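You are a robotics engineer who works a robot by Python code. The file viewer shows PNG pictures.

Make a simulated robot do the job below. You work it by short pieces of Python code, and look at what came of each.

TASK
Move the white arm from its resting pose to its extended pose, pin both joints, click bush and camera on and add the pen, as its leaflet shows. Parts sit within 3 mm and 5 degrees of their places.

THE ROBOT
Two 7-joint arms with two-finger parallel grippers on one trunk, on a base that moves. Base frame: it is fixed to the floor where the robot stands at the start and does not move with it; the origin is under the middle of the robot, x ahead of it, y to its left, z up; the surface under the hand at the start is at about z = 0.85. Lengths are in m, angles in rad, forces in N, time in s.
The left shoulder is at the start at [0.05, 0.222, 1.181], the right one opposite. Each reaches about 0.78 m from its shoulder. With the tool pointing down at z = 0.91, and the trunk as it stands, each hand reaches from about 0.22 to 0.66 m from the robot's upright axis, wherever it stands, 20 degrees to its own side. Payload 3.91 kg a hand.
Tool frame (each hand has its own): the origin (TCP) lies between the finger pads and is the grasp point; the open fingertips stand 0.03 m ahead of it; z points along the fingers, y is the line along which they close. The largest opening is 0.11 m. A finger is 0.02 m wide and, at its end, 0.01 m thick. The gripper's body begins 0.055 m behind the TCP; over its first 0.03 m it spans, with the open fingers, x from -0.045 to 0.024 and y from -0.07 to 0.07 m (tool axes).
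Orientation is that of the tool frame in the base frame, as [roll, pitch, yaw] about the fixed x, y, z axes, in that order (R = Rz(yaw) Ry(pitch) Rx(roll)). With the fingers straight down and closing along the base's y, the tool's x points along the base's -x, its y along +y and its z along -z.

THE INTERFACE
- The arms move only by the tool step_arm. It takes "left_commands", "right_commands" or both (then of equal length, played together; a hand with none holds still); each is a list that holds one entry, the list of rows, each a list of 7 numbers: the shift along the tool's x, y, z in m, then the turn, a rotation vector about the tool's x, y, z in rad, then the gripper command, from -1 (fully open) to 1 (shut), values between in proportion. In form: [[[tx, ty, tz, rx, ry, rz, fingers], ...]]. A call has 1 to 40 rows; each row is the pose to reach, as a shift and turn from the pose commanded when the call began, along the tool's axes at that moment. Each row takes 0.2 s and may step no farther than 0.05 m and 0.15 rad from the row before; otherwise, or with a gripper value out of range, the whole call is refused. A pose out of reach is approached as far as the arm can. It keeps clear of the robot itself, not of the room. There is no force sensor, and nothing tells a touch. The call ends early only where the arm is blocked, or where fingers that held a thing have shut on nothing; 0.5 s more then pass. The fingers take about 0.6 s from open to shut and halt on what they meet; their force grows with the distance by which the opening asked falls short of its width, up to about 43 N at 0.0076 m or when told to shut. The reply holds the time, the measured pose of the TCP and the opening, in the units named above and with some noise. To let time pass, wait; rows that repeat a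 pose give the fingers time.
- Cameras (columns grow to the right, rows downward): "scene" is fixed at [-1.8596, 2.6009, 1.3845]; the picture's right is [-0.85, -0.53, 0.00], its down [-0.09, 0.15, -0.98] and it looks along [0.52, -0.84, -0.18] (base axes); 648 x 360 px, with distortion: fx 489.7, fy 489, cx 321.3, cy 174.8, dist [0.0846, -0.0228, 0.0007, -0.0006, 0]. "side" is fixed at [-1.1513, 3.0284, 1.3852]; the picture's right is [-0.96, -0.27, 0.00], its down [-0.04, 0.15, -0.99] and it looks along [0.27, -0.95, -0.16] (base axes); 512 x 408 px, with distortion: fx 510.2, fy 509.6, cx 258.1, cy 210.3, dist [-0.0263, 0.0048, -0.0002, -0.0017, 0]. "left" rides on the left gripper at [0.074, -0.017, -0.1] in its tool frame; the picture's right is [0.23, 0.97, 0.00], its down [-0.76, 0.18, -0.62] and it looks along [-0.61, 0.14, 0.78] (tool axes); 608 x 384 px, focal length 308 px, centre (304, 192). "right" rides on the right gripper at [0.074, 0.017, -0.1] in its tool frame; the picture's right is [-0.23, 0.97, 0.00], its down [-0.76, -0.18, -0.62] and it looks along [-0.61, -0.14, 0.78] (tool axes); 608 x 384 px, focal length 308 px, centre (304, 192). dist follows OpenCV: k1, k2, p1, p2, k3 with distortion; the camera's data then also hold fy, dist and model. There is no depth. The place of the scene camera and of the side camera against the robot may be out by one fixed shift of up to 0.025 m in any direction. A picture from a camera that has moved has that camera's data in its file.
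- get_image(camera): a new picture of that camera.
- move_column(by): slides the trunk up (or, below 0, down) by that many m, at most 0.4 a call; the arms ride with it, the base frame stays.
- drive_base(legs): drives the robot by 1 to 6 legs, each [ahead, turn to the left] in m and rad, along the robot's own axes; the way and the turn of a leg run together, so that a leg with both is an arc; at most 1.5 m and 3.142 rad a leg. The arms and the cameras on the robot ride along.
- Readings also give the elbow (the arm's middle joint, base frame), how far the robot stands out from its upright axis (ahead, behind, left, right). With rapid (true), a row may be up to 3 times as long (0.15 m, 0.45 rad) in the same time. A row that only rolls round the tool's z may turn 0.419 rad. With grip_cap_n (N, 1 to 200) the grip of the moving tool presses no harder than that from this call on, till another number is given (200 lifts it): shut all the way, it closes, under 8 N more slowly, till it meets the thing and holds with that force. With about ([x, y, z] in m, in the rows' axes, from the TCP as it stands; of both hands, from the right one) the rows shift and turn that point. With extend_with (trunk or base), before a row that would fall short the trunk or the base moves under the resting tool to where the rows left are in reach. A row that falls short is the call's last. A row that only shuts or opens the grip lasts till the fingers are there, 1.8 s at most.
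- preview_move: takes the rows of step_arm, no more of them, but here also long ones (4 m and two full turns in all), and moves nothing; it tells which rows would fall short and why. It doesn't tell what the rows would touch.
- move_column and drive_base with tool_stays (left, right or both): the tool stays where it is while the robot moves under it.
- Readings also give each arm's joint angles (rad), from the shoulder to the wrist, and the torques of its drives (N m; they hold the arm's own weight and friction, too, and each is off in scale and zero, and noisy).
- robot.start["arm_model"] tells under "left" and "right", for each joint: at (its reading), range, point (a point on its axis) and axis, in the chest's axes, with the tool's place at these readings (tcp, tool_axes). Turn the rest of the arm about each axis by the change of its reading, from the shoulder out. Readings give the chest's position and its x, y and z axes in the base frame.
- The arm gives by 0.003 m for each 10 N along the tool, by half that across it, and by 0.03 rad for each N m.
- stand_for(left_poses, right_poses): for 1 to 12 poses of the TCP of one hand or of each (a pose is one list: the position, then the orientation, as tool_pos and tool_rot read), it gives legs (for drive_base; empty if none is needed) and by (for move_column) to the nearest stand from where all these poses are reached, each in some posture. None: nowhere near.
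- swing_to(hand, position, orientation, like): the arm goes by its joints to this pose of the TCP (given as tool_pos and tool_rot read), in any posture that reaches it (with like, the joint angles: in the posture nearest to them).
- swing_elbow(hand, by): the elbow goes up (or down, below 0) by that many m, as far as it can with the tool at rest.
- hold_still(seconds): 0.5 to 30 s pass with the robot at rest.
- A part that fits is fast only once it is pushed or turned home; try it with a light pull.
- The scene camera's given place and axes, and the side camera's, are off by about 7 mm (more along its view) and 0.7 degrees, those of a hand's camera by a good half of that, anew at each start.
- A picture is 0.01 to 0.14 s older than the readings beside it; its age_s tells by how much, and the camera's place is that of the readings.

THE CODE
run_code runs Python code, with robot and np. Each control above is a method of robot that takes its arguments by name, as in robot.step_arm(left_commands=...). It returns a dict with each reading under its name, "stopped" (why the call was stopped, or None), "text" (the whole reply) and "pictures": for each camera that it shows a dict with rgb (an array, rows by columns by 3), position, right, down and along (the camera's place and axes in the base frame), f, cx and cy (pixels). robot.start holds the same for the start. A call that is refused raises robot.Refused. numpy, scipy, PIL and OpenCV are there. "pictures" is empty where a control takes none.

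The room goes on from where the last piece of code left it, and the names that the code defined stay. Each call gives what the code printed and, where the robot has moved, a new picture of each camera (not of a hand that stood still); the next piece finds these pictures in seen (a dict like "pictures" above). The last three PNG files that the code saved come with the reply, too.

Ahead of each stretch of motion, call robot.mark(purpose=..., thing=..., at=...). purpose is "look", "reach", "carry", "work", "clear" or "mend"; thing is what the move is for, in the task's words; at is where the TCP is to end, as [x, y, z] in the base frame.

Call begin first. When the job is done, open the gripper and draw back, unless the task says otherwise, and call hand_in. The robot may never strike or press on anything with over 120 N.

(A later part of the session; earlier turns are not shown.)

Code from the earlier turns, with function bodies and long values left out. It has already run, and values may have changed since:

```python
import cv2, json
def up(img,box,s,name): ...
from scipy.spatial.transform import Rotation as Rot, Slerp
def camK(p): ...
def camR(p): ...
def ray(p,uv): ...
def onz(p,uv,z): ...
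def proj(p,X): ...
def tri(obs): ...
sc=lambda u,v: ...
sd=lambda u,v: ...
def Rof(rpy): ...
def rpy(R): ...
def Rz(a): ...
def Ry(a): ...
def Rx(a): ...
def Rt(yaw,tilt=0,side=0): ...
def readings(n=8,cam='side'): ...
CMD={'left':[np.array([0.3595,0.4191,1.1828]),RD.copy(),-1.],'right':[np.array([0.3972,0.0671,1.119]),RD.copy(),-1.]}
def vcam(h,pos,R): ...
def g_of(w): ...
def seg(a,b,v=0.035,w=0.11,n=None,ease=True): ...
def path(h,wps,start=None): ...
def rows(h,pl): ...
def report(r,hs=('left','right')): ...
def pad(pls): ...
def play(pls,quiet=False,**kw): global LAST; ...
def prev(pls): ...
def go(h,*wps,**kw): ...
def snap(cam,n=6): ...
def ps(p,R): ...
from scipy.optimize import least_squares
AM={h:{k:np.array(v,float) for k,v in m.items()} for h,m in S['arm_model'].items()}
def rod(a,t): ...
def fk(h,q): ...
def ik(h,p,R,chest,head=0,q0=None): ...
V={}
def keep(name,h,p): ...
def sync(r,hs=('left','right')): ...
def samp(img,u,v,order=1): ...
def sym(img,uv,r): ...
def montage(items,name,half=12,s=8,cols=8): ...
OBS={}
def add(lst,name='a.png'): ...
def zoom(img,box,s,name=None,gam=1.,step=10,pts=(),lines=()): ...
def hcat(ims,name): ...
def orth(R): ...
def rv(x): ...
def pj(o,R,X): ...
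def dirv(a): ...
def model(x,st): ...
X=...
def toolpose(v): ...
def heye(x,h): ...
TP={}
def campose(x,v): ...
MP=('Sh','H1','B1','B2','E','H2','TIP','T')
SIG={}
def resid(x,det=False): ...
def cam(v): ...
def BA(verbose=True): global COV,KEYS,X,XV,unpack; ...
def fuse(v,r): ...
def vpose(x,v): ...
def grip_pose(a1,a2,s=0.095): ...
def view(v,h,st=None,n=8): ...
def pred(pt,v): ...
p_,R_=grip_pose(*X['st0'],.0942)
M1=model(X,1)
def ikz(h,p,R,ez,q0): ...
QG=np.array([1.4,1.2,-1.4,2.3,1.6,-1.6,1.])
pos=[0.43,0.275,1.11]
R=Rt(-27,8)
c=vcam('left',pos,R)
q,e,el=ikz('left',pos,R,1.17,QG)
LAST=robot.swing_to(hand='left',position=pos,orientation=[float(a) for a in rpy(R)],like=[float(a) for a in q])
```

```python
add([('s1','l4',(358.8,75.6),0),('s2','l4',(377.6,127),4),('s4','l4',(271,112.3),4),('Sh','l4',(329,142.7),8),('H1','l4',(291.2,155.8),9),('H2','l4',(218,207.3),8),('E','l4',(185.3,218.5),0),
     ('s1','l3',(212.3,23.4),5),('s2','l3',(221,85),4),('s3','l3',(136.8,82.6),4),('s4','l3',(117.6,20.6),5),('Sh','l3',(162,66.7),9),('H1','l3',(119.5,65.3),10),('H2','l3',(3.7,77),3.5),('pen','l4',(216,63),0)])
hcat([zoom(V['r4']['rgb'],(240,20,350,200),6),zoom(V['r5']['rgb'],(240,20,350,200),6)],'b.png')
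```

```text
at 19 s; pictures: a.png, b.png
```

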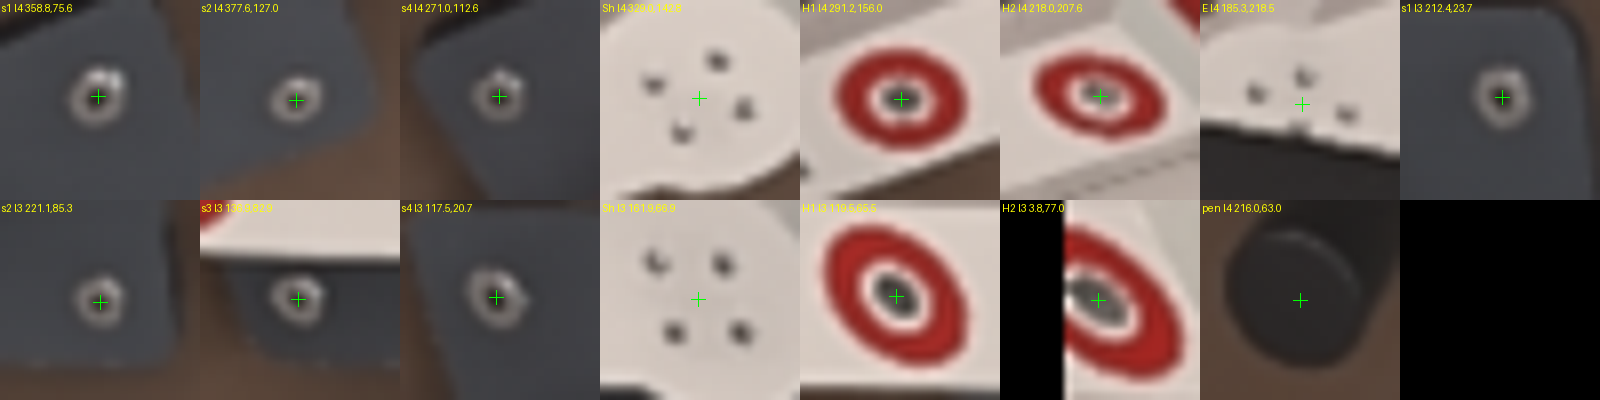

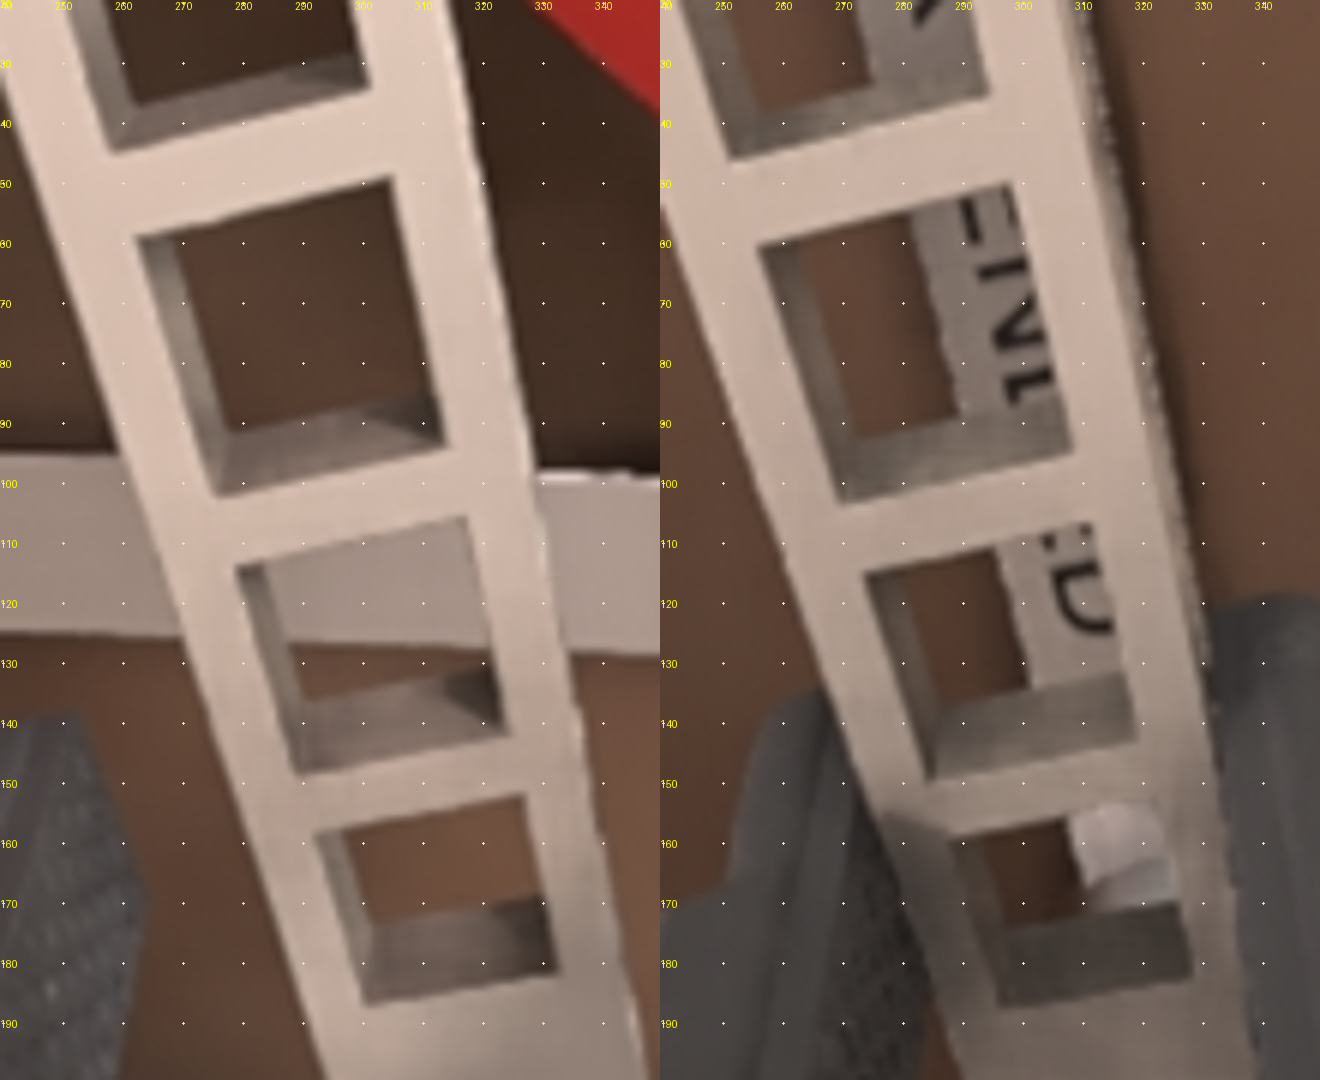

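```python
OBS[('pen','l4')]=np.array([214.9,63.]);OBS[('s1','l4')]=np.array([358.8,75.8])
model0=model;X['win']=np.array([.05,.12,.0075])
def model(x,st):
    m=model0(x,st);u2=(m['TIP']-m['E'])/x['arm'][4];n2=np.array([-u2[1],u2[0],0]);a,b,w=x['win']
    m.update(fa1=m['E']+a*u2-w*n2,fa2=m['E']+a*u2+w*n2,fb1=m['E']+b*u2-w*n2,fb2=m['E']+b*u2+w*n2);return m
MP=MP+('fa1','fa2','fb1','fb2')
for v,L in(('r4',[(257.6,45.2),(301.3,34),(300,187),(332.8,181.6)]),('r5',[(251.2,46.4),(294.6,35.3),(295.7,187.7),(328.5,182.3)])):
    for p,uv in zip(MP[-4:],L): OBS[(p,v)]=np.array(uv)
BA(('arm','st1','left','right','odo','vr5','vl4','vl3','win','ppen','ppinA','ppinB'));M1=model(X,1)
U=dirv(X['arm'][2]+np.pi/2)
print('off mm: H1-B1',(M1['H1']-M1['B1'])@U*1e3,'H2-B2',(M1['H2']-M1['B2'])@U*1e3,'E',(M1['E']-M1['Sh'])@U*1e3,'TIP',(M1['TIP']-M1['T'])@U*1e3)
```

```text
cost 47.5 dof 123
arm [ 0.5636  0.2648 -1.3588  0.1996  0.1894  0.0498  0.052   0.908   0.9568  0.8928  0.9434  0.8685] +- [0.0006 0.0004 0.0015 0.0004 0.0006 0.0002 0.0002 0.0011 0.0011 0.0011 0.0011 0.0014]
left [-0.002   0.0018  0.0006  0.0034 -0.0022 -0.0105] +- [0.0005 0.0002 0.0009 0.0017 0.0013 0.0009]
right [ 0.0018 -0.     -0.0041 -0.0009 -0.0082 -0.0038] +- [0.0005 0.0003 0.0009 0.0018 0.0015 0.001 ]
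ppen [0.4177 0.2125 0.9953] +- [0.0005 0.0004 0.001 ]
ppinA [0.4099 0.2673 0.9046] +- [0.0006 0.0005 0.0012]
ppinB [0.399  0.3165 0.9046] +- [0.0007 0.0006 0.0012]
odo [ 0.0004  0.0002 -0.0001] +- [0.0007 0.0009 0.0015]
st1 [ 0.0051 -0.0032] +- [0.002  0.0028]
win [0.0421 0.1077 0.008 ] +- [0.0003 0.0005 0.0001]
vl4 [ 0.0002  0.0002 -0.0006  0.0009  0.0013 -0.0007] +- [0.0005 0.0005 0.0005 0.0013 0.0014 0.0012]
vl3 [-0.      0.0001 -0.0001 -0.0001  0.0004  0.0005] +- [0.0005 0.0005 0.0006 0.0012 0.0013 0.0013]
vr5 [0.0002 0.0002 0.0001 0.     0.0001 0.0001] +- [0.0006 0.0006 0.0005 0.0015 0.0015 0.0015]
{'lefte': [0.4, 0.3, -0.8, -0.1], ('Sh', 'r4'): [0.1, -0.9]}
off mm: H1-B1 0.2532911099446324 H2-B2 0.16752234994572757 E 1.0155890443063722 TIP 1.3690090195213171
at 19 s; pictures: none, as the robot has not moved
```

```python
p=CMD['right'][0]-U*.0012
robot.mark(purpose='work',thing='white arm',at=p.tolist())
go('right',dict(p=p,n=2))
STN=2;X['st2']=np.zeros(2)
view('l5','left');view('r6','right')
add([(p,'l5',OBS[(p,'l4')],r_) for p,r_ in(('s2',4),('s4',4),('Sh',8),('H1',9),('H2',8))])
for p in('s2','s4','Sh','H1','H2'): print(p,OBS[(p,'l5')]-OBS[(p,'l4')])
def track(a,b,uv,r=6):
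    g=np.arange(-r,r+.01,1.);dx,dy=np.meshgrid(g,g);A=samp(a,uv[0]+dx,uv[1]+dy);A=(A-A.mean())/A.std()
    def f(d):
        B=samp(b,uv[0]+dx+d[0],uv[1]+dy+d[1]);return ((B-B.mean())/B.std()-A).ravel()
    return least_squares(f,[0.01,0.01],diff_step=None).x
for p in MP[-4:]:
    d=track(V['r5']['rgb'],V['r6']['rgb'],OBS[(p,'r5')],4);OBS[(p,'r6')]=OBS[(p,'r5')]+d;print(p,d)
print('leaflet shift',track(V['r5']['rgb'],V['r6']['rgb'],(555,120),12),'strip',track(V['r5']['rgb'],V['r6']['rgb'],(292,72),7))
OBS[('s1','l5')]=OBS[('s1','l4')];OBS[('pen','l5')]=OBS[('pen','l4')]
OBS[('E','l5')]=OBS[('E','l4')]+track(V['l4']['rgb'],V['l5']['rgb'],(183,210),8);print(OBS[('E','l5')])
BA(('st1','st2'));M2=model(X,2)
def offs(M): print('off mm: H1-B1',round((M['H1']-M['B1'])@U*1e3,2),'H2-B2',round((M['H2']-M['B2'])@U*1e3,2),'E',round((M['E']-M['Sh'])@U*1e3,2),'TIP',round((M['TIP']-M['T'])@U*1e3,2))
offs(M2)
```

```text
right pos [0.6269, -0.025, 0.9702] err mm [ 2.  -2.6 -0.2] rot err deg [ 0.06  0.28 -0.16] w 0.0255
   q [1.555, 0.225, -1.616, 1.309, -1.569, 1.522, -0.695] tq [15.77, -1.97, 6.91, 0.33, 0.28, -0.58, -0.12] elbow [0.4751, -0.2685, 1.1744]
  stopped: None t 20.1 chest [0.1313, -0.0004, 1.1806]
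l5 fuse (array([-2.4, -0.1,  0.7]), array([ 1.2,  2.7, -0.7])) [0.4297 0.2751 1.1108]
r6 fuse (array([-1.5,  2.3,  0.2]), array([ 0.5, -0.1, -2.3])) [ 0.6261 -0.0239  0.9703]
s2 [-0.1352 -0.0726]
s4 [-0.1668 -0.1777]
Sh [-0.1919 -0.159 ]
H1 [-0.2487 -0.2405]
H2 [-0.6285 -0.4809]
fa1 [0.0029 0.0295]
fa2 [ 0.0483 -0.0399]
fb1 [-0.1843 -0.2988]
fb2 [ 0.3721 -0.1564]
leaflet shift [ 0.9051 -1.6714] strip [ 1.0213 -0.2354]
[184.5906 217.9706]
cost 57.8 dof 145
st1 [ 0.0052 -0.003 ] +- [0.0019 0.0027]
st2 [ 0.0033 -0.0076] +- [0.0024 0.0034]
{'lefte': [0.5, 0.3, -0.8, -0.0], ('Sh', 'r4'): [0.1, -0.9]}
off mm: H1-B1 0.17 H2-B2 0.4 E 0.61 TIP -0.15
at 20 s; pictures: scene, side, a.png
```

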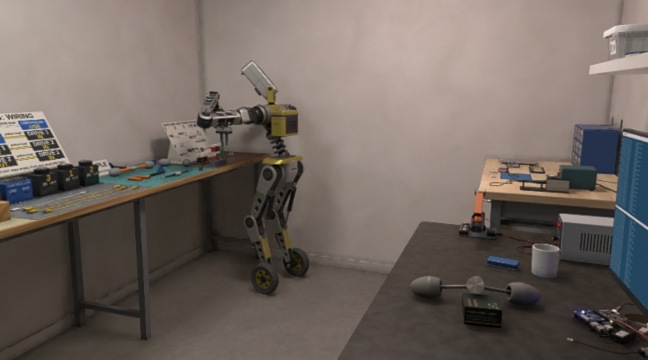

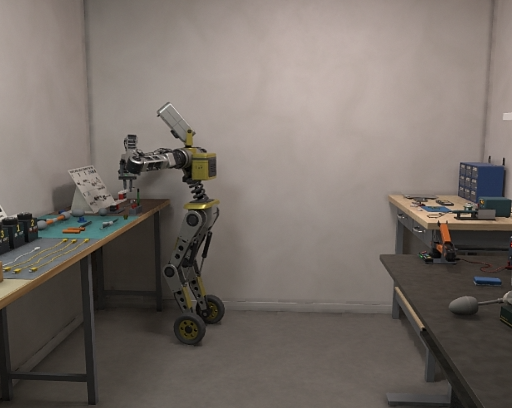

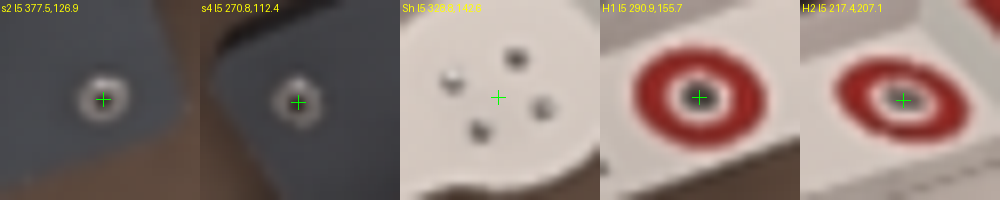

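```python
op=np.array([0.475,0.012,1.04]);oR=Rt(60,34)
print({k:np.round(proj(vcam('right',op,oR),[M2[k],M2[k]+[0,0,.05]])).tolist() for k in('H1','H2','E')},ikz('right',op,oR,1.2,np.array(LAST['right_joint angles'])))
p0=CMD['right'][0]
plr=path('right',[dict(g=g_of(.05),n=3),dict(p=p0+[0,0,.06],g=g_of(.07),v=.025),dict(p=op,R=oR,g=-1.,w=.135)])
lp_=[*X['ppinB'][:2],0.952]
pll=path('left',[dict(p=[*lp_[:2],1.03],R=Rt(-40),g=g_of(.045),n=14),dict(p=lp_,n=len(plr)-14)])
t=prev({'right':plr,'left':pll});print(len(plr),t)
if t.startswith('every'):
    robot.mark(purpose='clear',thing='white arm',at=op.tolist())
    play({'right':plr,'left':pll})
    STN=3;X['st3']=X['st2'].copy()
    view('l6','left');view('r7','right')
    zoom(V['l6']['rgb'],(180,20,400,200),6,'a.png',step=20,pts=[pred(p,'l6') for p in('pinA','pinB')]);
    zoom(V['r7']['rgb'],(180,60,440,230),6,'b.png',step=20,pts=[pred(p,'r7') for p in('Sh','H1','H2','E','s1','s4')]);
```

```text
{'H1': [[338.0, 138.0], [345.0, 176.0]], 'H2': [[273.0, 163.0], [278.0, 212.0]], 'E': [[223.0, 154.0], [226.0, 208.0]]} (array([ 1.646,  0.576, -1.576,  2.283, -1.894,  1.1  , -2.384]), np.float64(0.0), array([ 0.441, -0.368,  1.2  ]))
30 every row is in reach
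STOPPED clock: 27.4
left_tool_pos: [0.3975, 0.3174, 0.955]
left_tool_rot: [3.139, 0.004, 2.447]
left_width: 0.0452
left_joint angles: [0.836, 1.587, -0.997, 2.436, 1.452, -1.456, 0.162]
left_joint torques: [3.71, 6.27, 3.59, 0.23, 0.18, 0.17, -0.11]
left_elbow: [0.196, 0.5195, 1.1799]
right_tool_pos: [0.471, 0.0319, 1.042]
right_tool_rot: [3.113, 0.596, -2.164]
right_width: 0.1078
right_joint angles: [1.688, 0.504, -1.606, 2.257, -1.909, 1.091, -2.26]
right_joint torques: [9.87, -0.53, 5.1, -1.41, -0.54, -0.38, -0.07]
right_elbow: [0.4499, -0.344, 1.2082]
left joints allow a turn about the tool's z of: [3.142, -2.793]
right joints allow a turn about the tool's z of: [5.76, -0.873]
trunk travel left (down, up): [-0.422, 0.061]
robot x, y, heading: [0.1258, 0.0008, -0.0]
stands out: [0.408, 0.293, 0.583, 0.404]
chest position: [0.1309, 0.0014, 1.18]
chest axes: [[1.0, 0.003, 0.0004], [-0.003, 1.0, -0.0001], [-0.0004, 0.0001, 1.0]]
stopped in row 30 (right hand): the arm was blocked; the commanded pose is now the measured one
right pos [0.471, 0.0319, 1.042] err mm [-4.  19.9  2. ] rot err deg [ 0.84  1.07 -3.07] w 0.1078
   q [1.688, 0.504, -1.606, 2.257, -1.909, 1.091, -2.26] tq [9.87, -0.53, 5.1, -1.41, -0.54, -0.38, -0.07] elbow [0.4499, -0.344, 1.2082]
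left pos [0.3975, 0.3174, 0.955] err mm [-1.4  0.9  3. ] rot err deg [-0.03 -0.27  0.2 ] w 0.0452
   q [0.836, 1.587, -0.997, 2.436, 1.452, -1.456, 0.162] tq [3.71, 6.27, 3.59, 0.23, 0.18, 0.17, -0.11] elbow [0.196, 0.5195, 1.1799]
  stopped: stopped in row 30 (right hand): the arm was blocked; the commanded pose is now the measured one t 27.4 chest [0.1309, 0.0014, 1.18]
l6 fuse (array([-0.9,  0.2,  0.2]), array([-0.8,  2.5, -1.4])) [0.397  0.3175 0.9551]
r7 fuse (array([ 1. , -0.5,  0.6]), array([-0.2,  0.8,  0.9])) [0.4715 0.0316 1.0423]
at 27 s; pictures: scene, right, left, side, a.png, b.png
```

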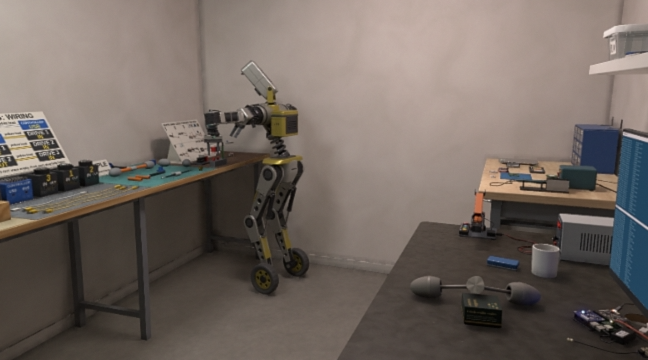

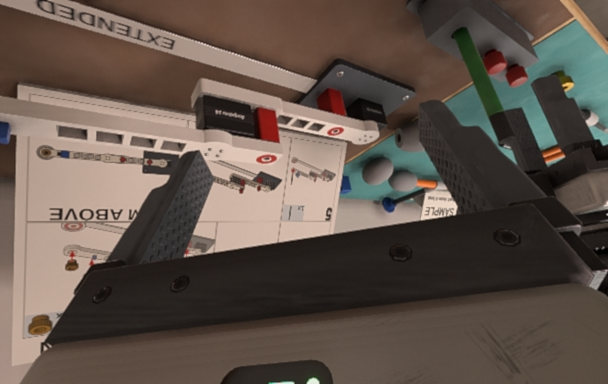

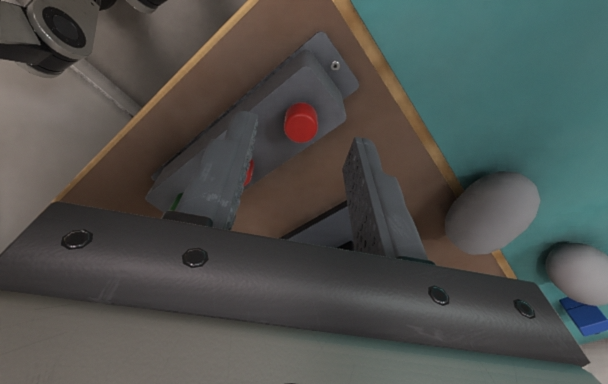

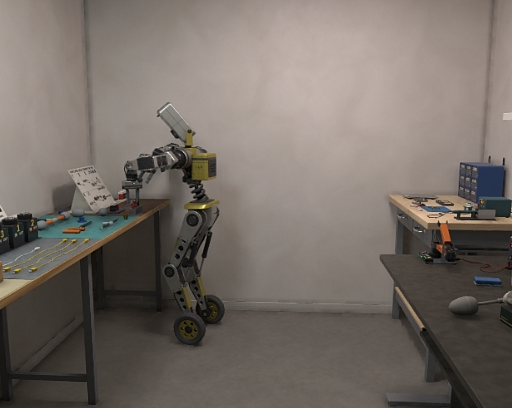

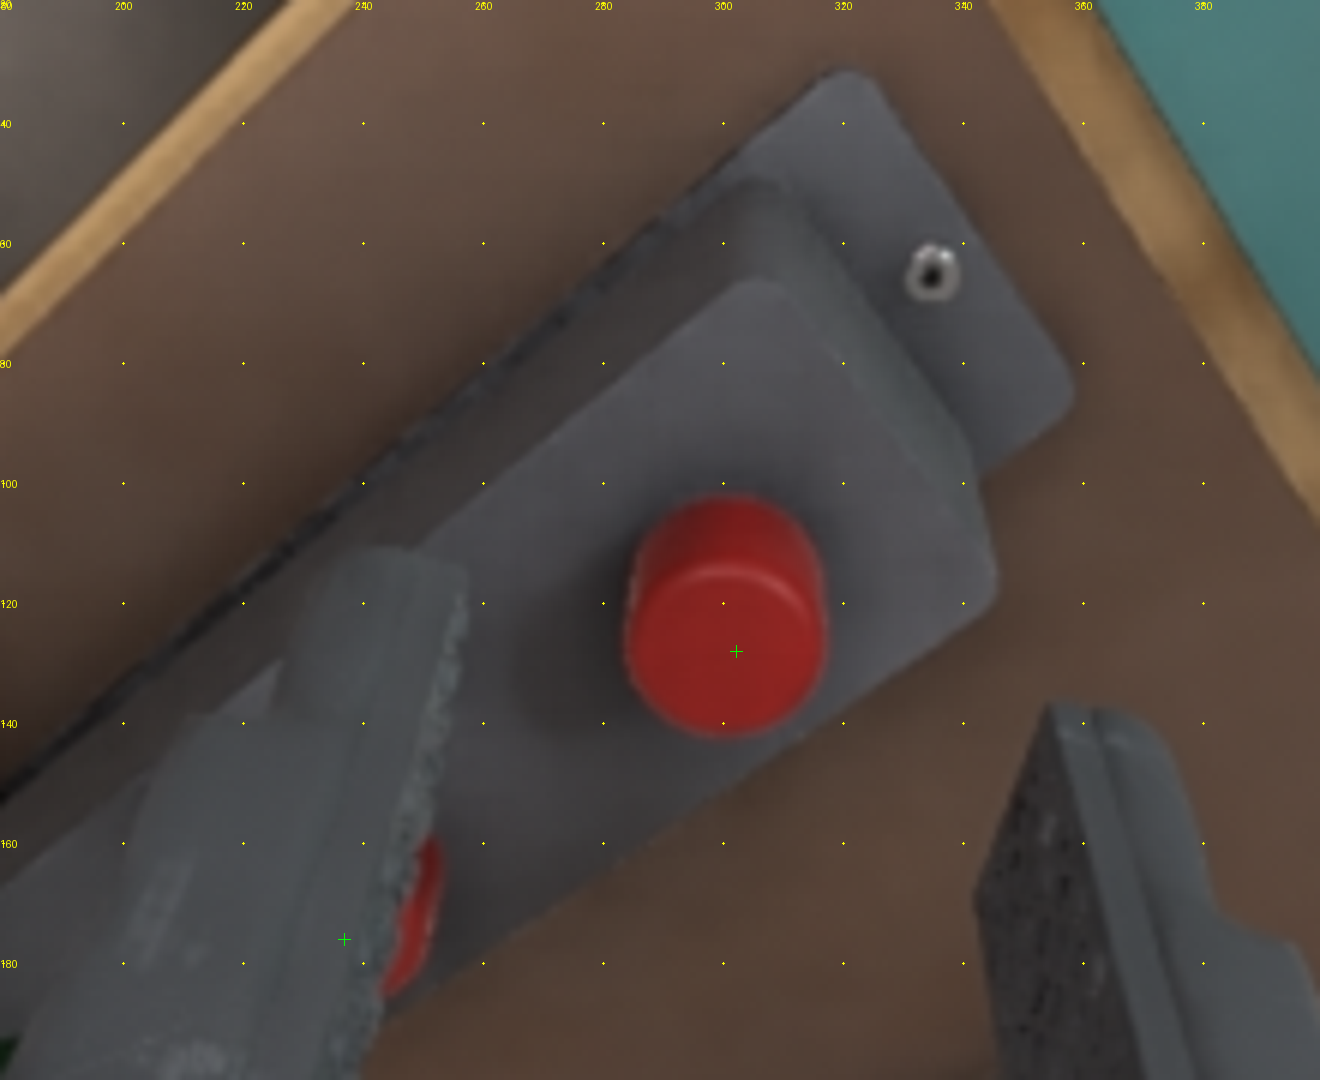

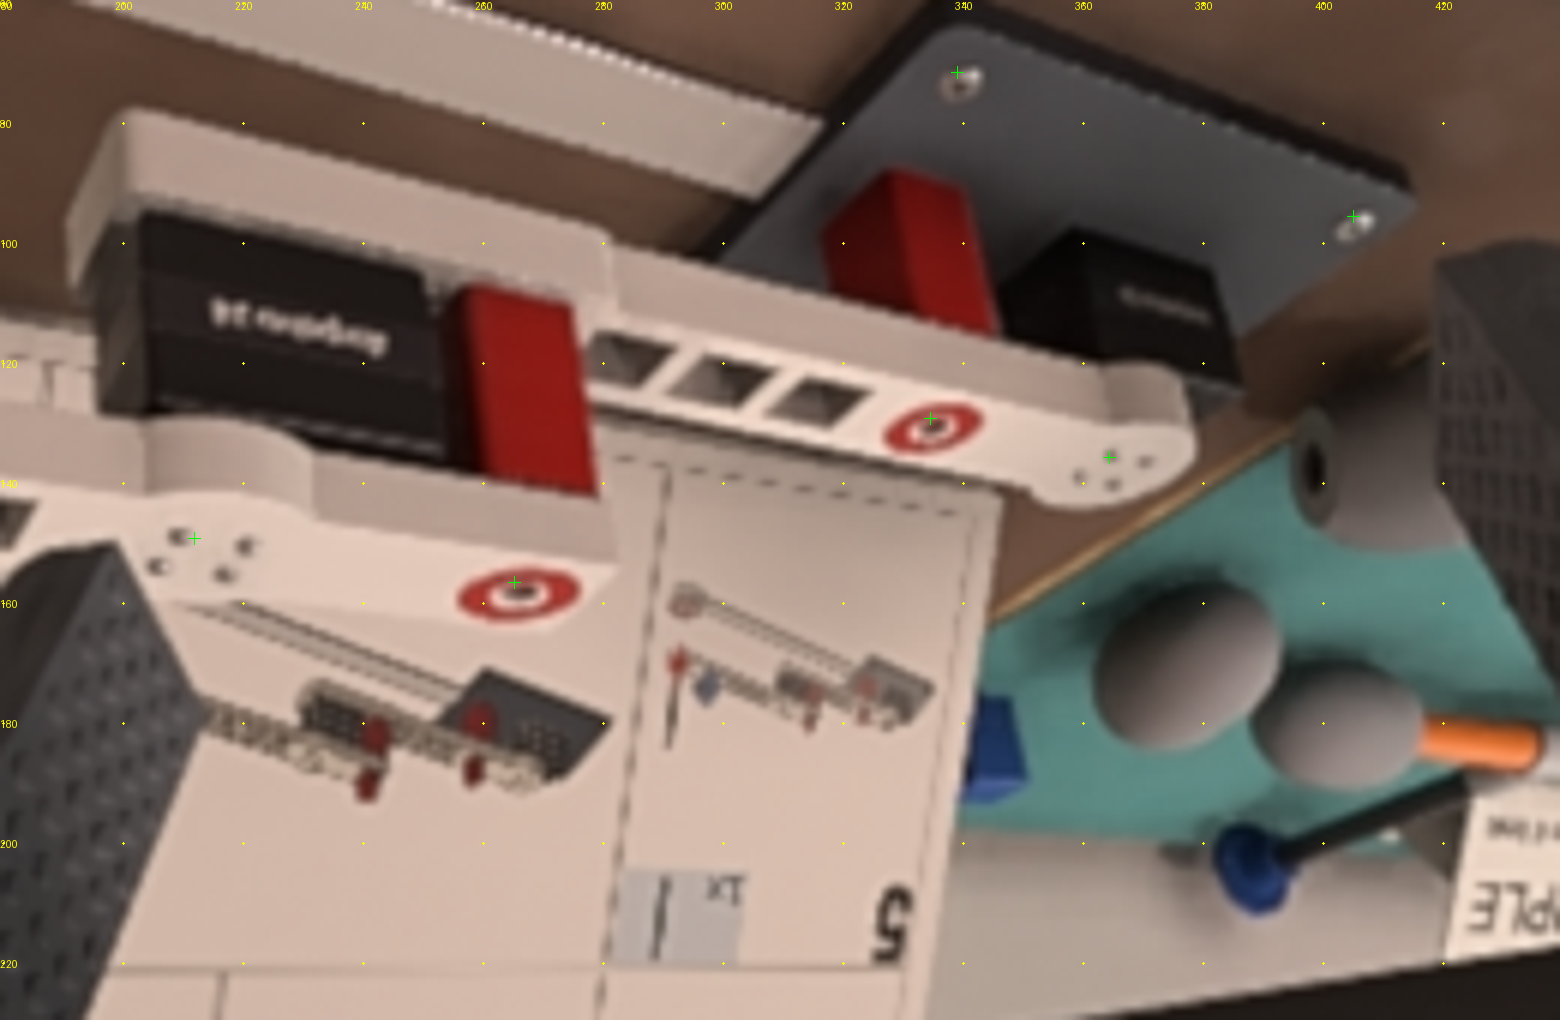

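```python
Vv=-dirv(X['arm'][2])
for v,uv,z in(('r0',(158,0),0.08),('r0',(200,62),0.08),('r0',(168,0),0.0),('r0',(37,173),.852),('r1',(77,125),.852),('r2',(44,100),.852),('l6',(75,66),0.0),('l6',(135,118),0.0)):
    p=onz(cam(v),uv,z);print(v,p,'u',round(p@U,3),'v',round(p@Vv,3))
for uv in((250,312),(330,313),(400,313)):
    p=onz(seen['side'],uv,0);print('side',p,round(p@Vv,3))
e=np.array(LAST['right_elbow']);print('elbow v',e@Vv)
zoom(V['r0']['rgb'],(0,0,260,280),3,'a.png',step=20);zoom(seen['side']['rgb'],(80,100,300,340),4,'b.png',step=20);
```

```text
r0 [ 0.3451 -0.4066  0.08  ] u 0.252 v -0.47
r0 [ 0.5508 -0.3583  0.08  ] u 0.463 v -0.466
r0 [ 0.3545 -0.4078  0.    ] u 0.261 v -0.473
r0 [ 0.4871 -0.3643  0.852 ] u 0.4 v -0.459
r1 [ 1.0444 -0.2478  0.852 ] u 0.969 v -0.462
r2 [ 1.0572 -0.2471  0.852 ] u 0.982 v -0.464
l6 [ 0.2709 -0.4748  0.    ] u 0.165 v -0.521
l6 [ 0.4976 -0.4344  0.    ] u 0.395 v -0.529
side [-0.0828 -0.5462  0.    ] -0.517
side [-0.6764 -0.6882  0.    ] -0.531
side [-1.1922 -0.8286  0.    ] -0.56
elbow v -0.43086568150329896
at 27 s; pictures: a.png, b.png
```

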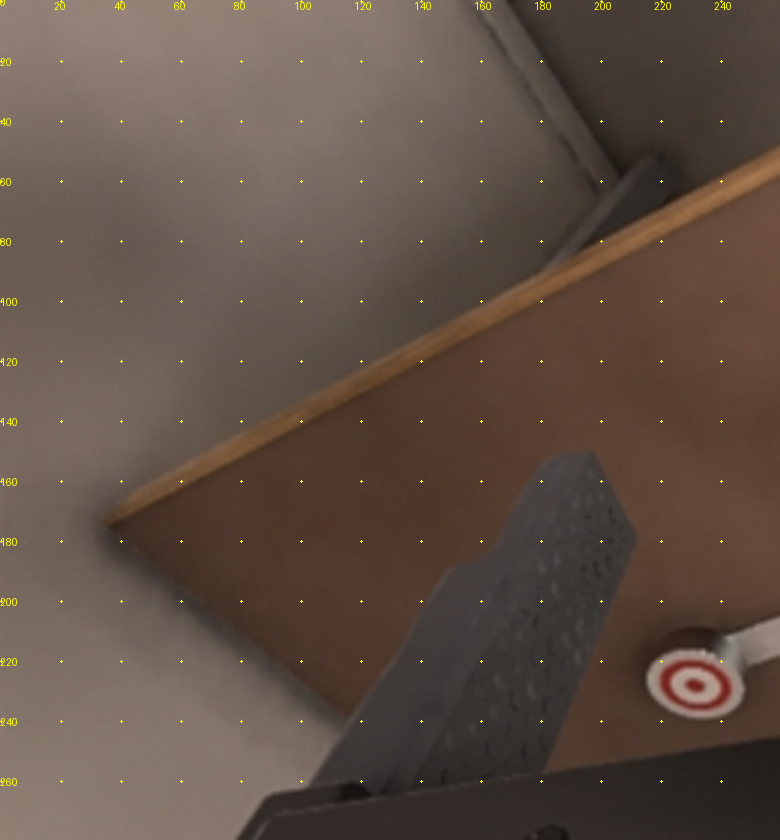

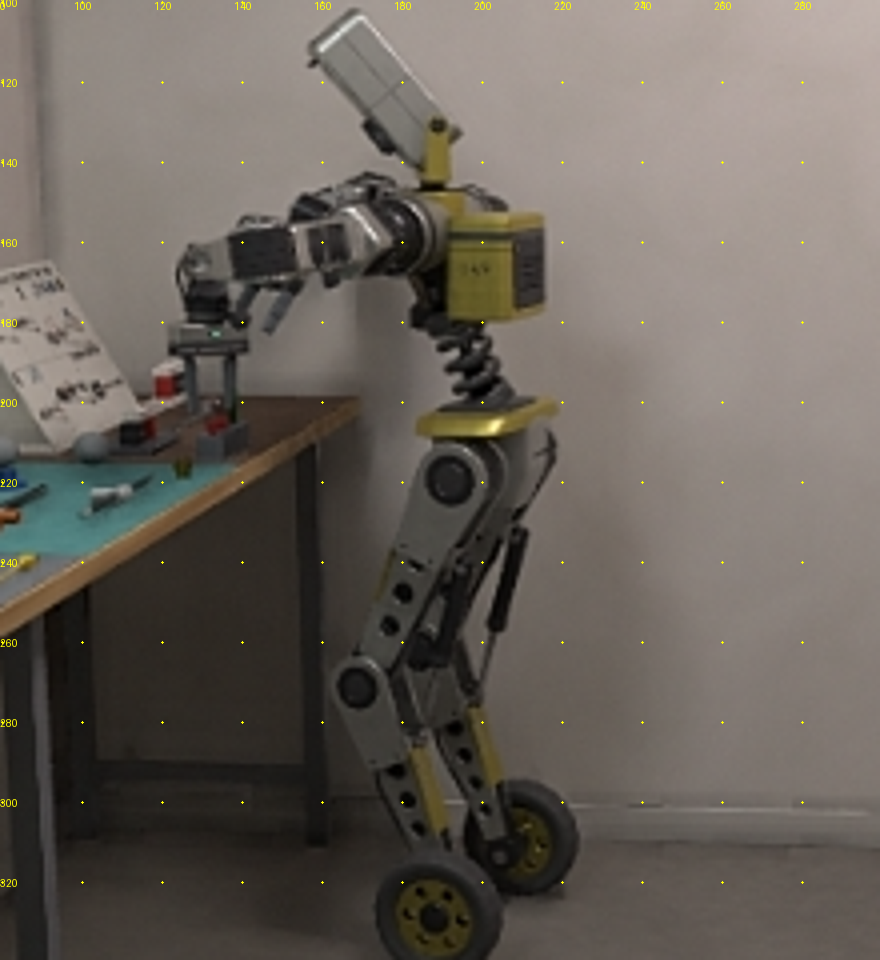

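```python
for h,v in(('left','l6'),('right','r7')): CMD[h][0],CMD[h][1]=TP[v][0].copy(),TP[v][1].copy()
for ez in(1.18,1.14,1.10,1.06):
    q,e,el=ikz('right',CMD['right'][0],CMD['right'][1],ez,np.array(LAST['right_joint angles']));print(q,e,el,round(el@Vv,3))
```

```text
[ 1.565  0.498 -1.489  2.26  -1.94   1.199 -2.299] 0.0 [ 0.452 -0.346  1.18 ] -0.433
[ 1.408  0.477 -1.344  2.26  -1.985  1.333 -2.357] 0.0 [ 0.451 -0.34   1.14 ] -0.427
[ 1.254  0.434 -1.202  2.26  -2.039  1.468 -2.421] 0.0 [ 0.447 -0.329  1.1  ] -0.416
[ 1.102  0.368 -1.063  2.26  -2.106  1.607 -2.498] 0.0 [ 0.439 -0.312  1.06 ] -0.397
at 27 s; pictures: none, as the robot has not moved
```

```python
robot.mark(purpose='mend',thing='right elbow off the wall',at=CMD['right'][0].tolist())
LAST=robot.swing_elbow(hand='right',by=-0.15);report(LAST);print(LAST['stands out'],np.array(LAST['right_elbow'])@Vv)
view('l7','left');view('r8','right')
def auto(v,lst,name='a.png',shift=(0,0)): add([(p,v,pred(p,v)+shift,r_) for p,r_ in lst],name)
zoom(V['r8']['rgb'],(180,20,600,200),4,'b.png',step=20,pts=[pred(p,'r8') for p in('Sh','H1','H2','E','s1','s4','pinA','pinB')]);
```

```text
left pos [0.3991, 0.3161, 0.9548] err mm [ 2.1 -1.4 -0.3] rot err deg [ 0.02 -0.07  0.04] w 0.0452
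   q [0.838, 1.58, -0.995, 2.435, 1.452, -1.461, 0.164] tq [4.25, 5.99, 3.83, 0.18, -0.04, 0.1, -0.05] elbow [0.1947, 0.5207, 1.1785]
right pos [0.471, 0.0322, 1.0418] err mm [-0.5  0.6 -0.5] rot err deg [-0.03  0.23  0.1 ] w 0.1078
   q [1.121, 0.382, -1.08, 2.257, -2.091, 1.585, -2.491] tq [10.61, -0.89, 4.69, 0.7, -0.48, -0.52, -0.12] elbow [0.4424, -0.3169, 1.0646]
  stopped: None t 28.7 chest [0.1314, 0.0017, 1.1797]
[0.408, 0.293, 0.583, 0.384] -0.4027947179047227
l7 fuse (array([-1.2,  1.4,  0.7]), array([-0.9,  0.5, -3.4])) [0.3985 0.3168 0.9552]
r8 fuse (array([-0.3, -0.1, -1.3]), array([1.3, 0.9, 1.4])) [0.4709 0.0322 1.0412]
at 29 s; pictures: scene, side, b.png
```

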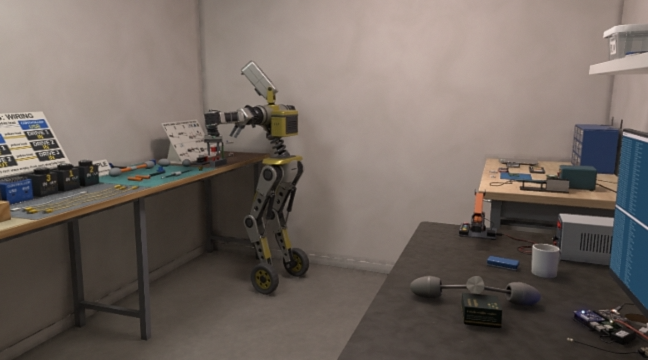

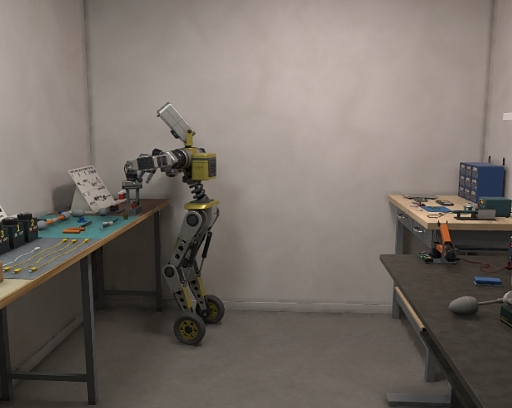

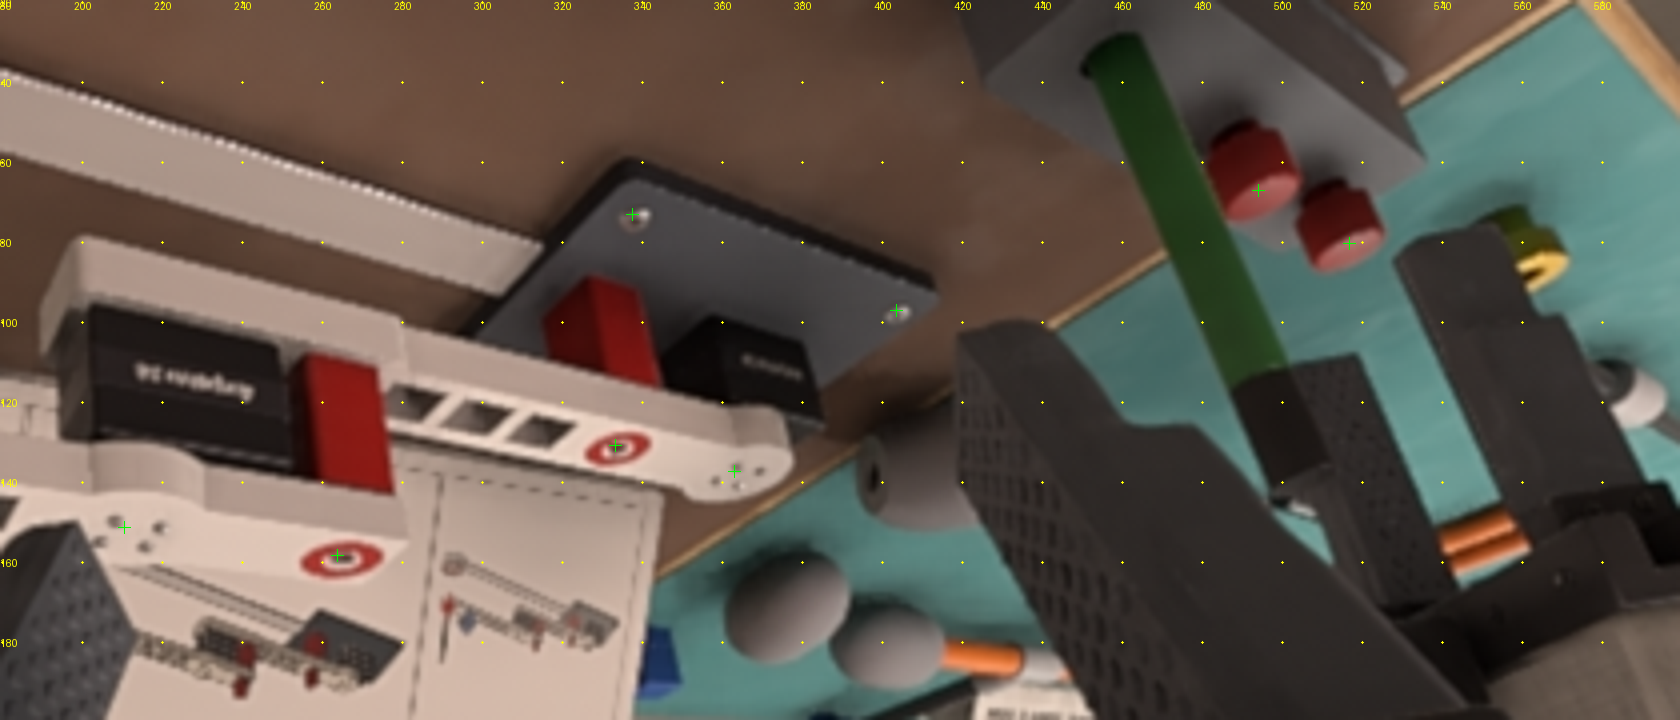

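```python
auto('r8',[('Sh',7),('H1',8),('H2',9),('E',9),('s1',3.5),('s4',3.5)],shift=(.6,.9))
auto('r7',[('Sh',7),('H1',8),('H2',9),('s1',3.5),('s4',3.5)],'b.png',shift=(.5,1.5))
OBS[('E','r7')]=np.array([213.3,152.1]);OBS[('E','r8')]=np.array([212.0,152.9]);OBS[('Sh','r7')]=np.array([364.9,137.8]);OBS[('Sh','r8')]=np.array([363.6,138.6])
OBS[('pinB','l6')]=np.array([300.3,127.9]);OBS[('pinB','l7')]=OBS[('pinB','l6')]+track(V['l6']['rgb'],V['l7']['rgb'],(300,124),22)
OBS[('pinA','r8')]=np.array([494.6,68.0]);OBS[('pinB','r8')]=np.array([516.4,81.2])
BA(('arm','st2','st3','ppinA','ppinB','vl6','vl7','vr8','left','right'));M3=model(X,3);offs(M3)
def circ(c,r,R=np.eye(3),n=48):
    a=np.linspace(0,2*np.pi,n+1);return np.array(c)+r*(np.outer(np.cos(a),R[:,0])+np.outer(np.sin(a),R[:,1]))
def hull(uv):
    h=cv2.convexHull(np.array(uv,np.float32),returnPoints=False)[:,0];h=np.array(uv)[h];return np.vstack([h,h[:1]])
def pc(c,Xs): return pj(c['position'],camR(c),Xs)
ims=[]
for v,box in(('l7',(265,90,335,160)),('r8',(470,35,540,105))):
    c=cam(v);ls=[]
    for p in('ppinA','ppinB'): ls+=[pc(c,circ(X[p],.009)),pc(c,circ(X[p]-[0,0,.016],.009))]
    ims.append(zoom(c['rgb'],box,10,gam=.7,lines=ls))
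hcat(ims,'c.png')
```

```text
cost 78.3 dof 175
arm [ 0.5631  0.2647 -1.359   0.1994  0.1889  0.0497  0.0519  0.9093  0.9584  0.8942  0.9448  0.8703] +- [0.0004 0.0004 0.0014 0.0003 0.0005 0.0002 0.0002 0.0008 0.0008 0.0009 0.0009 0.0011]
left [-0.0016  0.0018 -0.0004  0.0037 -0.0026 -0.0106] +- [0.0004 0.0002 0.0008 0.0014 0.0012 0.0008]
right [ 0.0022 -0.     -0.0051 -0.0005 -0.0077 -0.0041] +- [0.0004 0.0002 0.0008 0.0015 0.0013 0.0009]
ppinA [0.4095 0.2672 0.9055] +- [0.0004 0.0004 0.0008]
ppinB [0.3988 0.316  0.9055] +- [0.0004 0.0004 0.0008]
st2 [ 0.0038 -0.0071] +- [0.0023 0.0034]
st3 [ 0.0057 -0.001 ] +- [0.0038 0.0088]
vr8 [ 0.0001 -0.0005 -0.0001 -0.0002  0.0004  0.0003] +- [0.0005 0.0005 0.0005 0.0012 0.0013 0.0013]
vl6 [ 0.0006  0.0003  0.0002  0.0001 -0.0001  0.    ] +- [0.0005 0.0004 0.0007 0.0015 0.0015 0.0015]
vl7 [ 0.      0.0005 -0.0001  0.0001 -0.      0.    ] +- [0.0004 0.0004 0.0007 0.0015 0.0015 0.0015]
{'lefte': [0.3, 0.2, -0.8, -0.1], 'righte': [-0.6, 0.0, 0.8, 0.0], ('Sh', 'r4'): [0.2, -0.8]}
off mm: H1-B1 0.29 H2-B2 0.05 E 1.11 TIP 2.04
at 29 s; pictures: a.png, b.png, c.png
```

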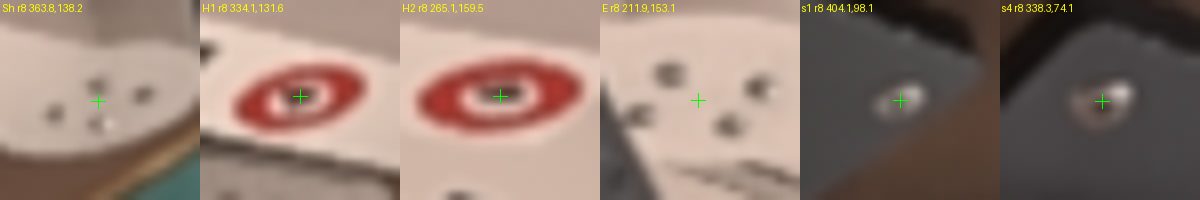

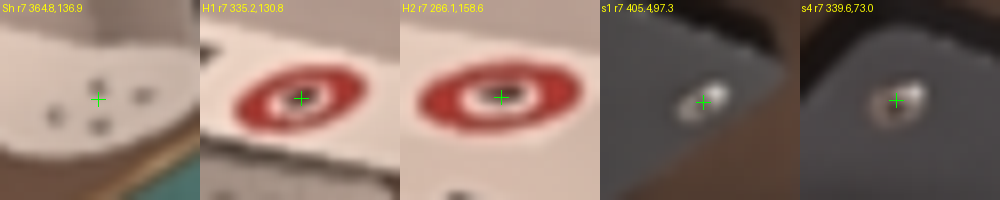

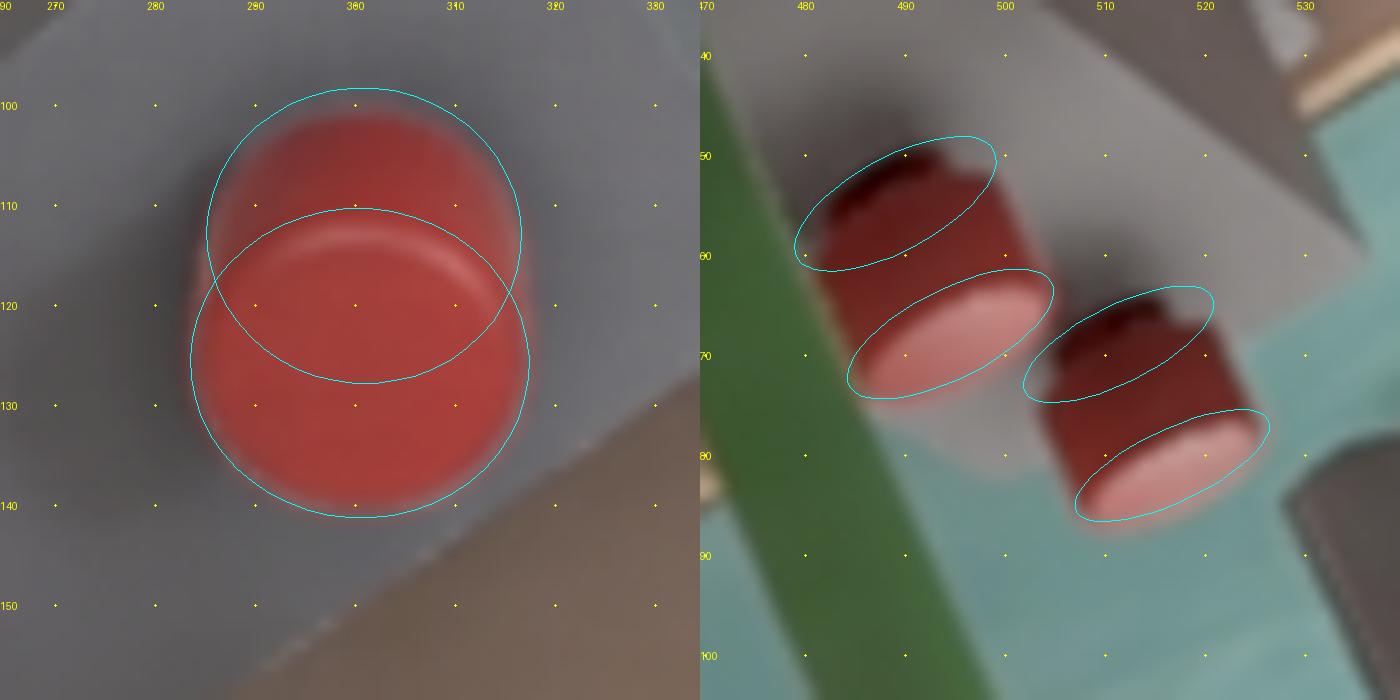

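```python
CMD['left'][0],CMD['left'][1]=[a.copy() for a in vpose(X,'l7')]
print(X['fin'])
gp=X['ppinB']+[0,0,.016]
robot.mark(purpose='reach',thing='pin',at=gp.tolist())
go('left',dict(p=gp,R=Rt(-40),g=g_of(.032),n=4),dict(g=g_of(.021),n=2),dict(g=1.,n=1))
view('l8','left')
hp=np.array([*M3['H1'][:2],.992])
pl=path('left',[dict(p=gp+[0,0,.045],n=6),dict(p=gp+[.015,-.003,.075],n=3),dict(p=hp)])
print(prev({'left':pl}))
c=cam('l8');zoom(c['rgb'],(240,100,360,190),10,'a.png',gam=.7,lines=[pc(c,circ(X['ppinB'],.009))]);
```

```text
[0.0095 0.0554 0.0303 0.0002]
left pos [0.3983, 0.3161, 0.9219] err mm [-0.5  0.1  0.4] rot err deg [-0.05 -0.11  0.2 ] w 0.0159
   q [0.763, 1.548, -1.058, 2.41, 1.339, -1.388, 0.182] tq [4.53, 6.61, 3.72, 1.01, 0.07, -0.01, -0.02] elbow [0.2011, 0.5226, 1.1665]
  stopped: None t 30.7 chest [0.1313, 0.0017, 1.1797]
l8 fuse (array([-1. , -1. ,  1.1]), array([ 0.1,  1.8, -0.4])) [0.3978 0.3156 0.9225]
every row is in reach
at 31 s; pictures: scene, left, side, a.png
```

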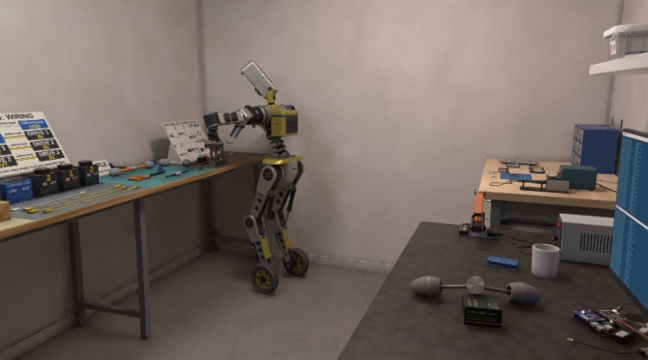

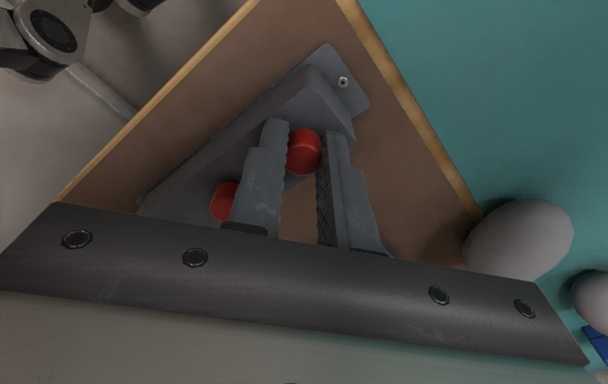

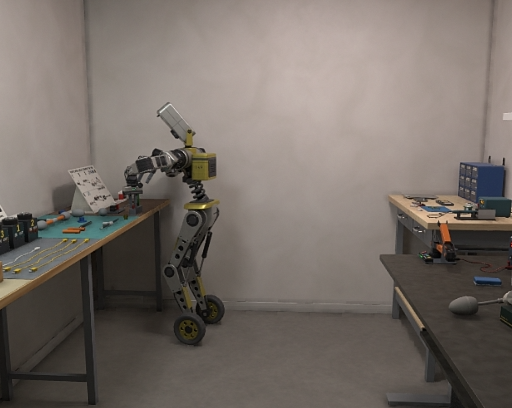

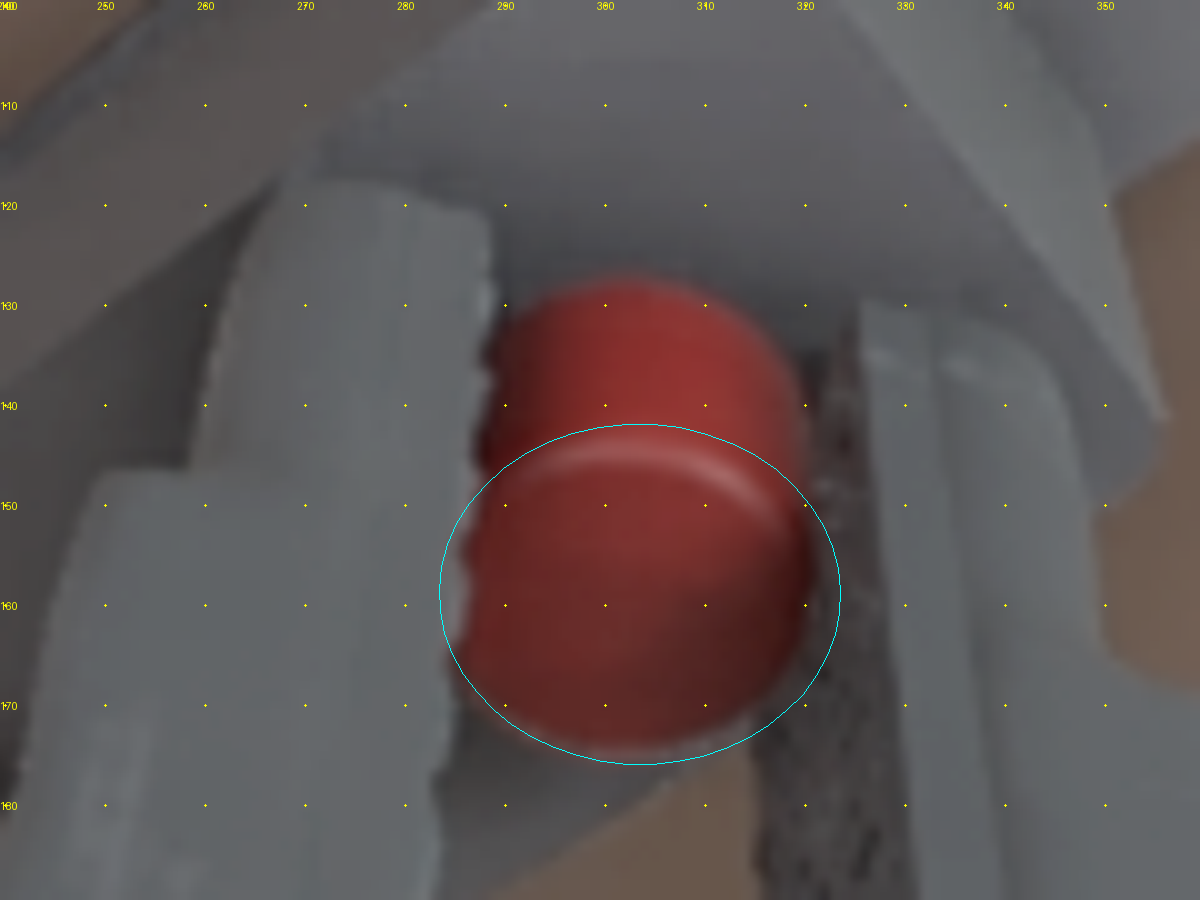

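```python
robot.mark(purpose='carry',thing='pin',at=hp.tolist())
play({'left':pl})
view('l9','left');view('r9','right')
hcat([zoom(V['l9']['rgb'],(260,50,350,190),7,gam=.8,pts=[pred('H1','l9')]),zoom(V['r9']['rgb'],(290,105,390,205),10,gam=.8,pts=[pred('H1','r9')])],'a.png')
```

```text
left pos [0.5737, 0.2158, 0.9917] err mm [-0.1 -0.3 -0.3] rot err deg [-0.05 -0.11  0.2 ] w 0.0159
   q [1.251, 0.813, -1.145, 1.803, 1.398, -1.801, 0.223] tq [11.21, 2.34, 5.37, 0.7, -0.02, 0.17, -0.04] elbow [0.3896, 0.4275, 1.1192]
  stopped: None t 34.4 chest [0.1304, 0.0006, 1.1781]
l9 fuse (array([-0.7, -0.4,  1.1]), array([-0.4,  1.3, -0.9])) [0.5734 0.2156 0.9922]
r9 fuse (array([-0.3,  0.1, -0.8]), array([ 1.6,  0.7, -0.5])) [0.4709 0.0324 1.0417]
at 34 s; pictures: scene, left, side, a.png
```

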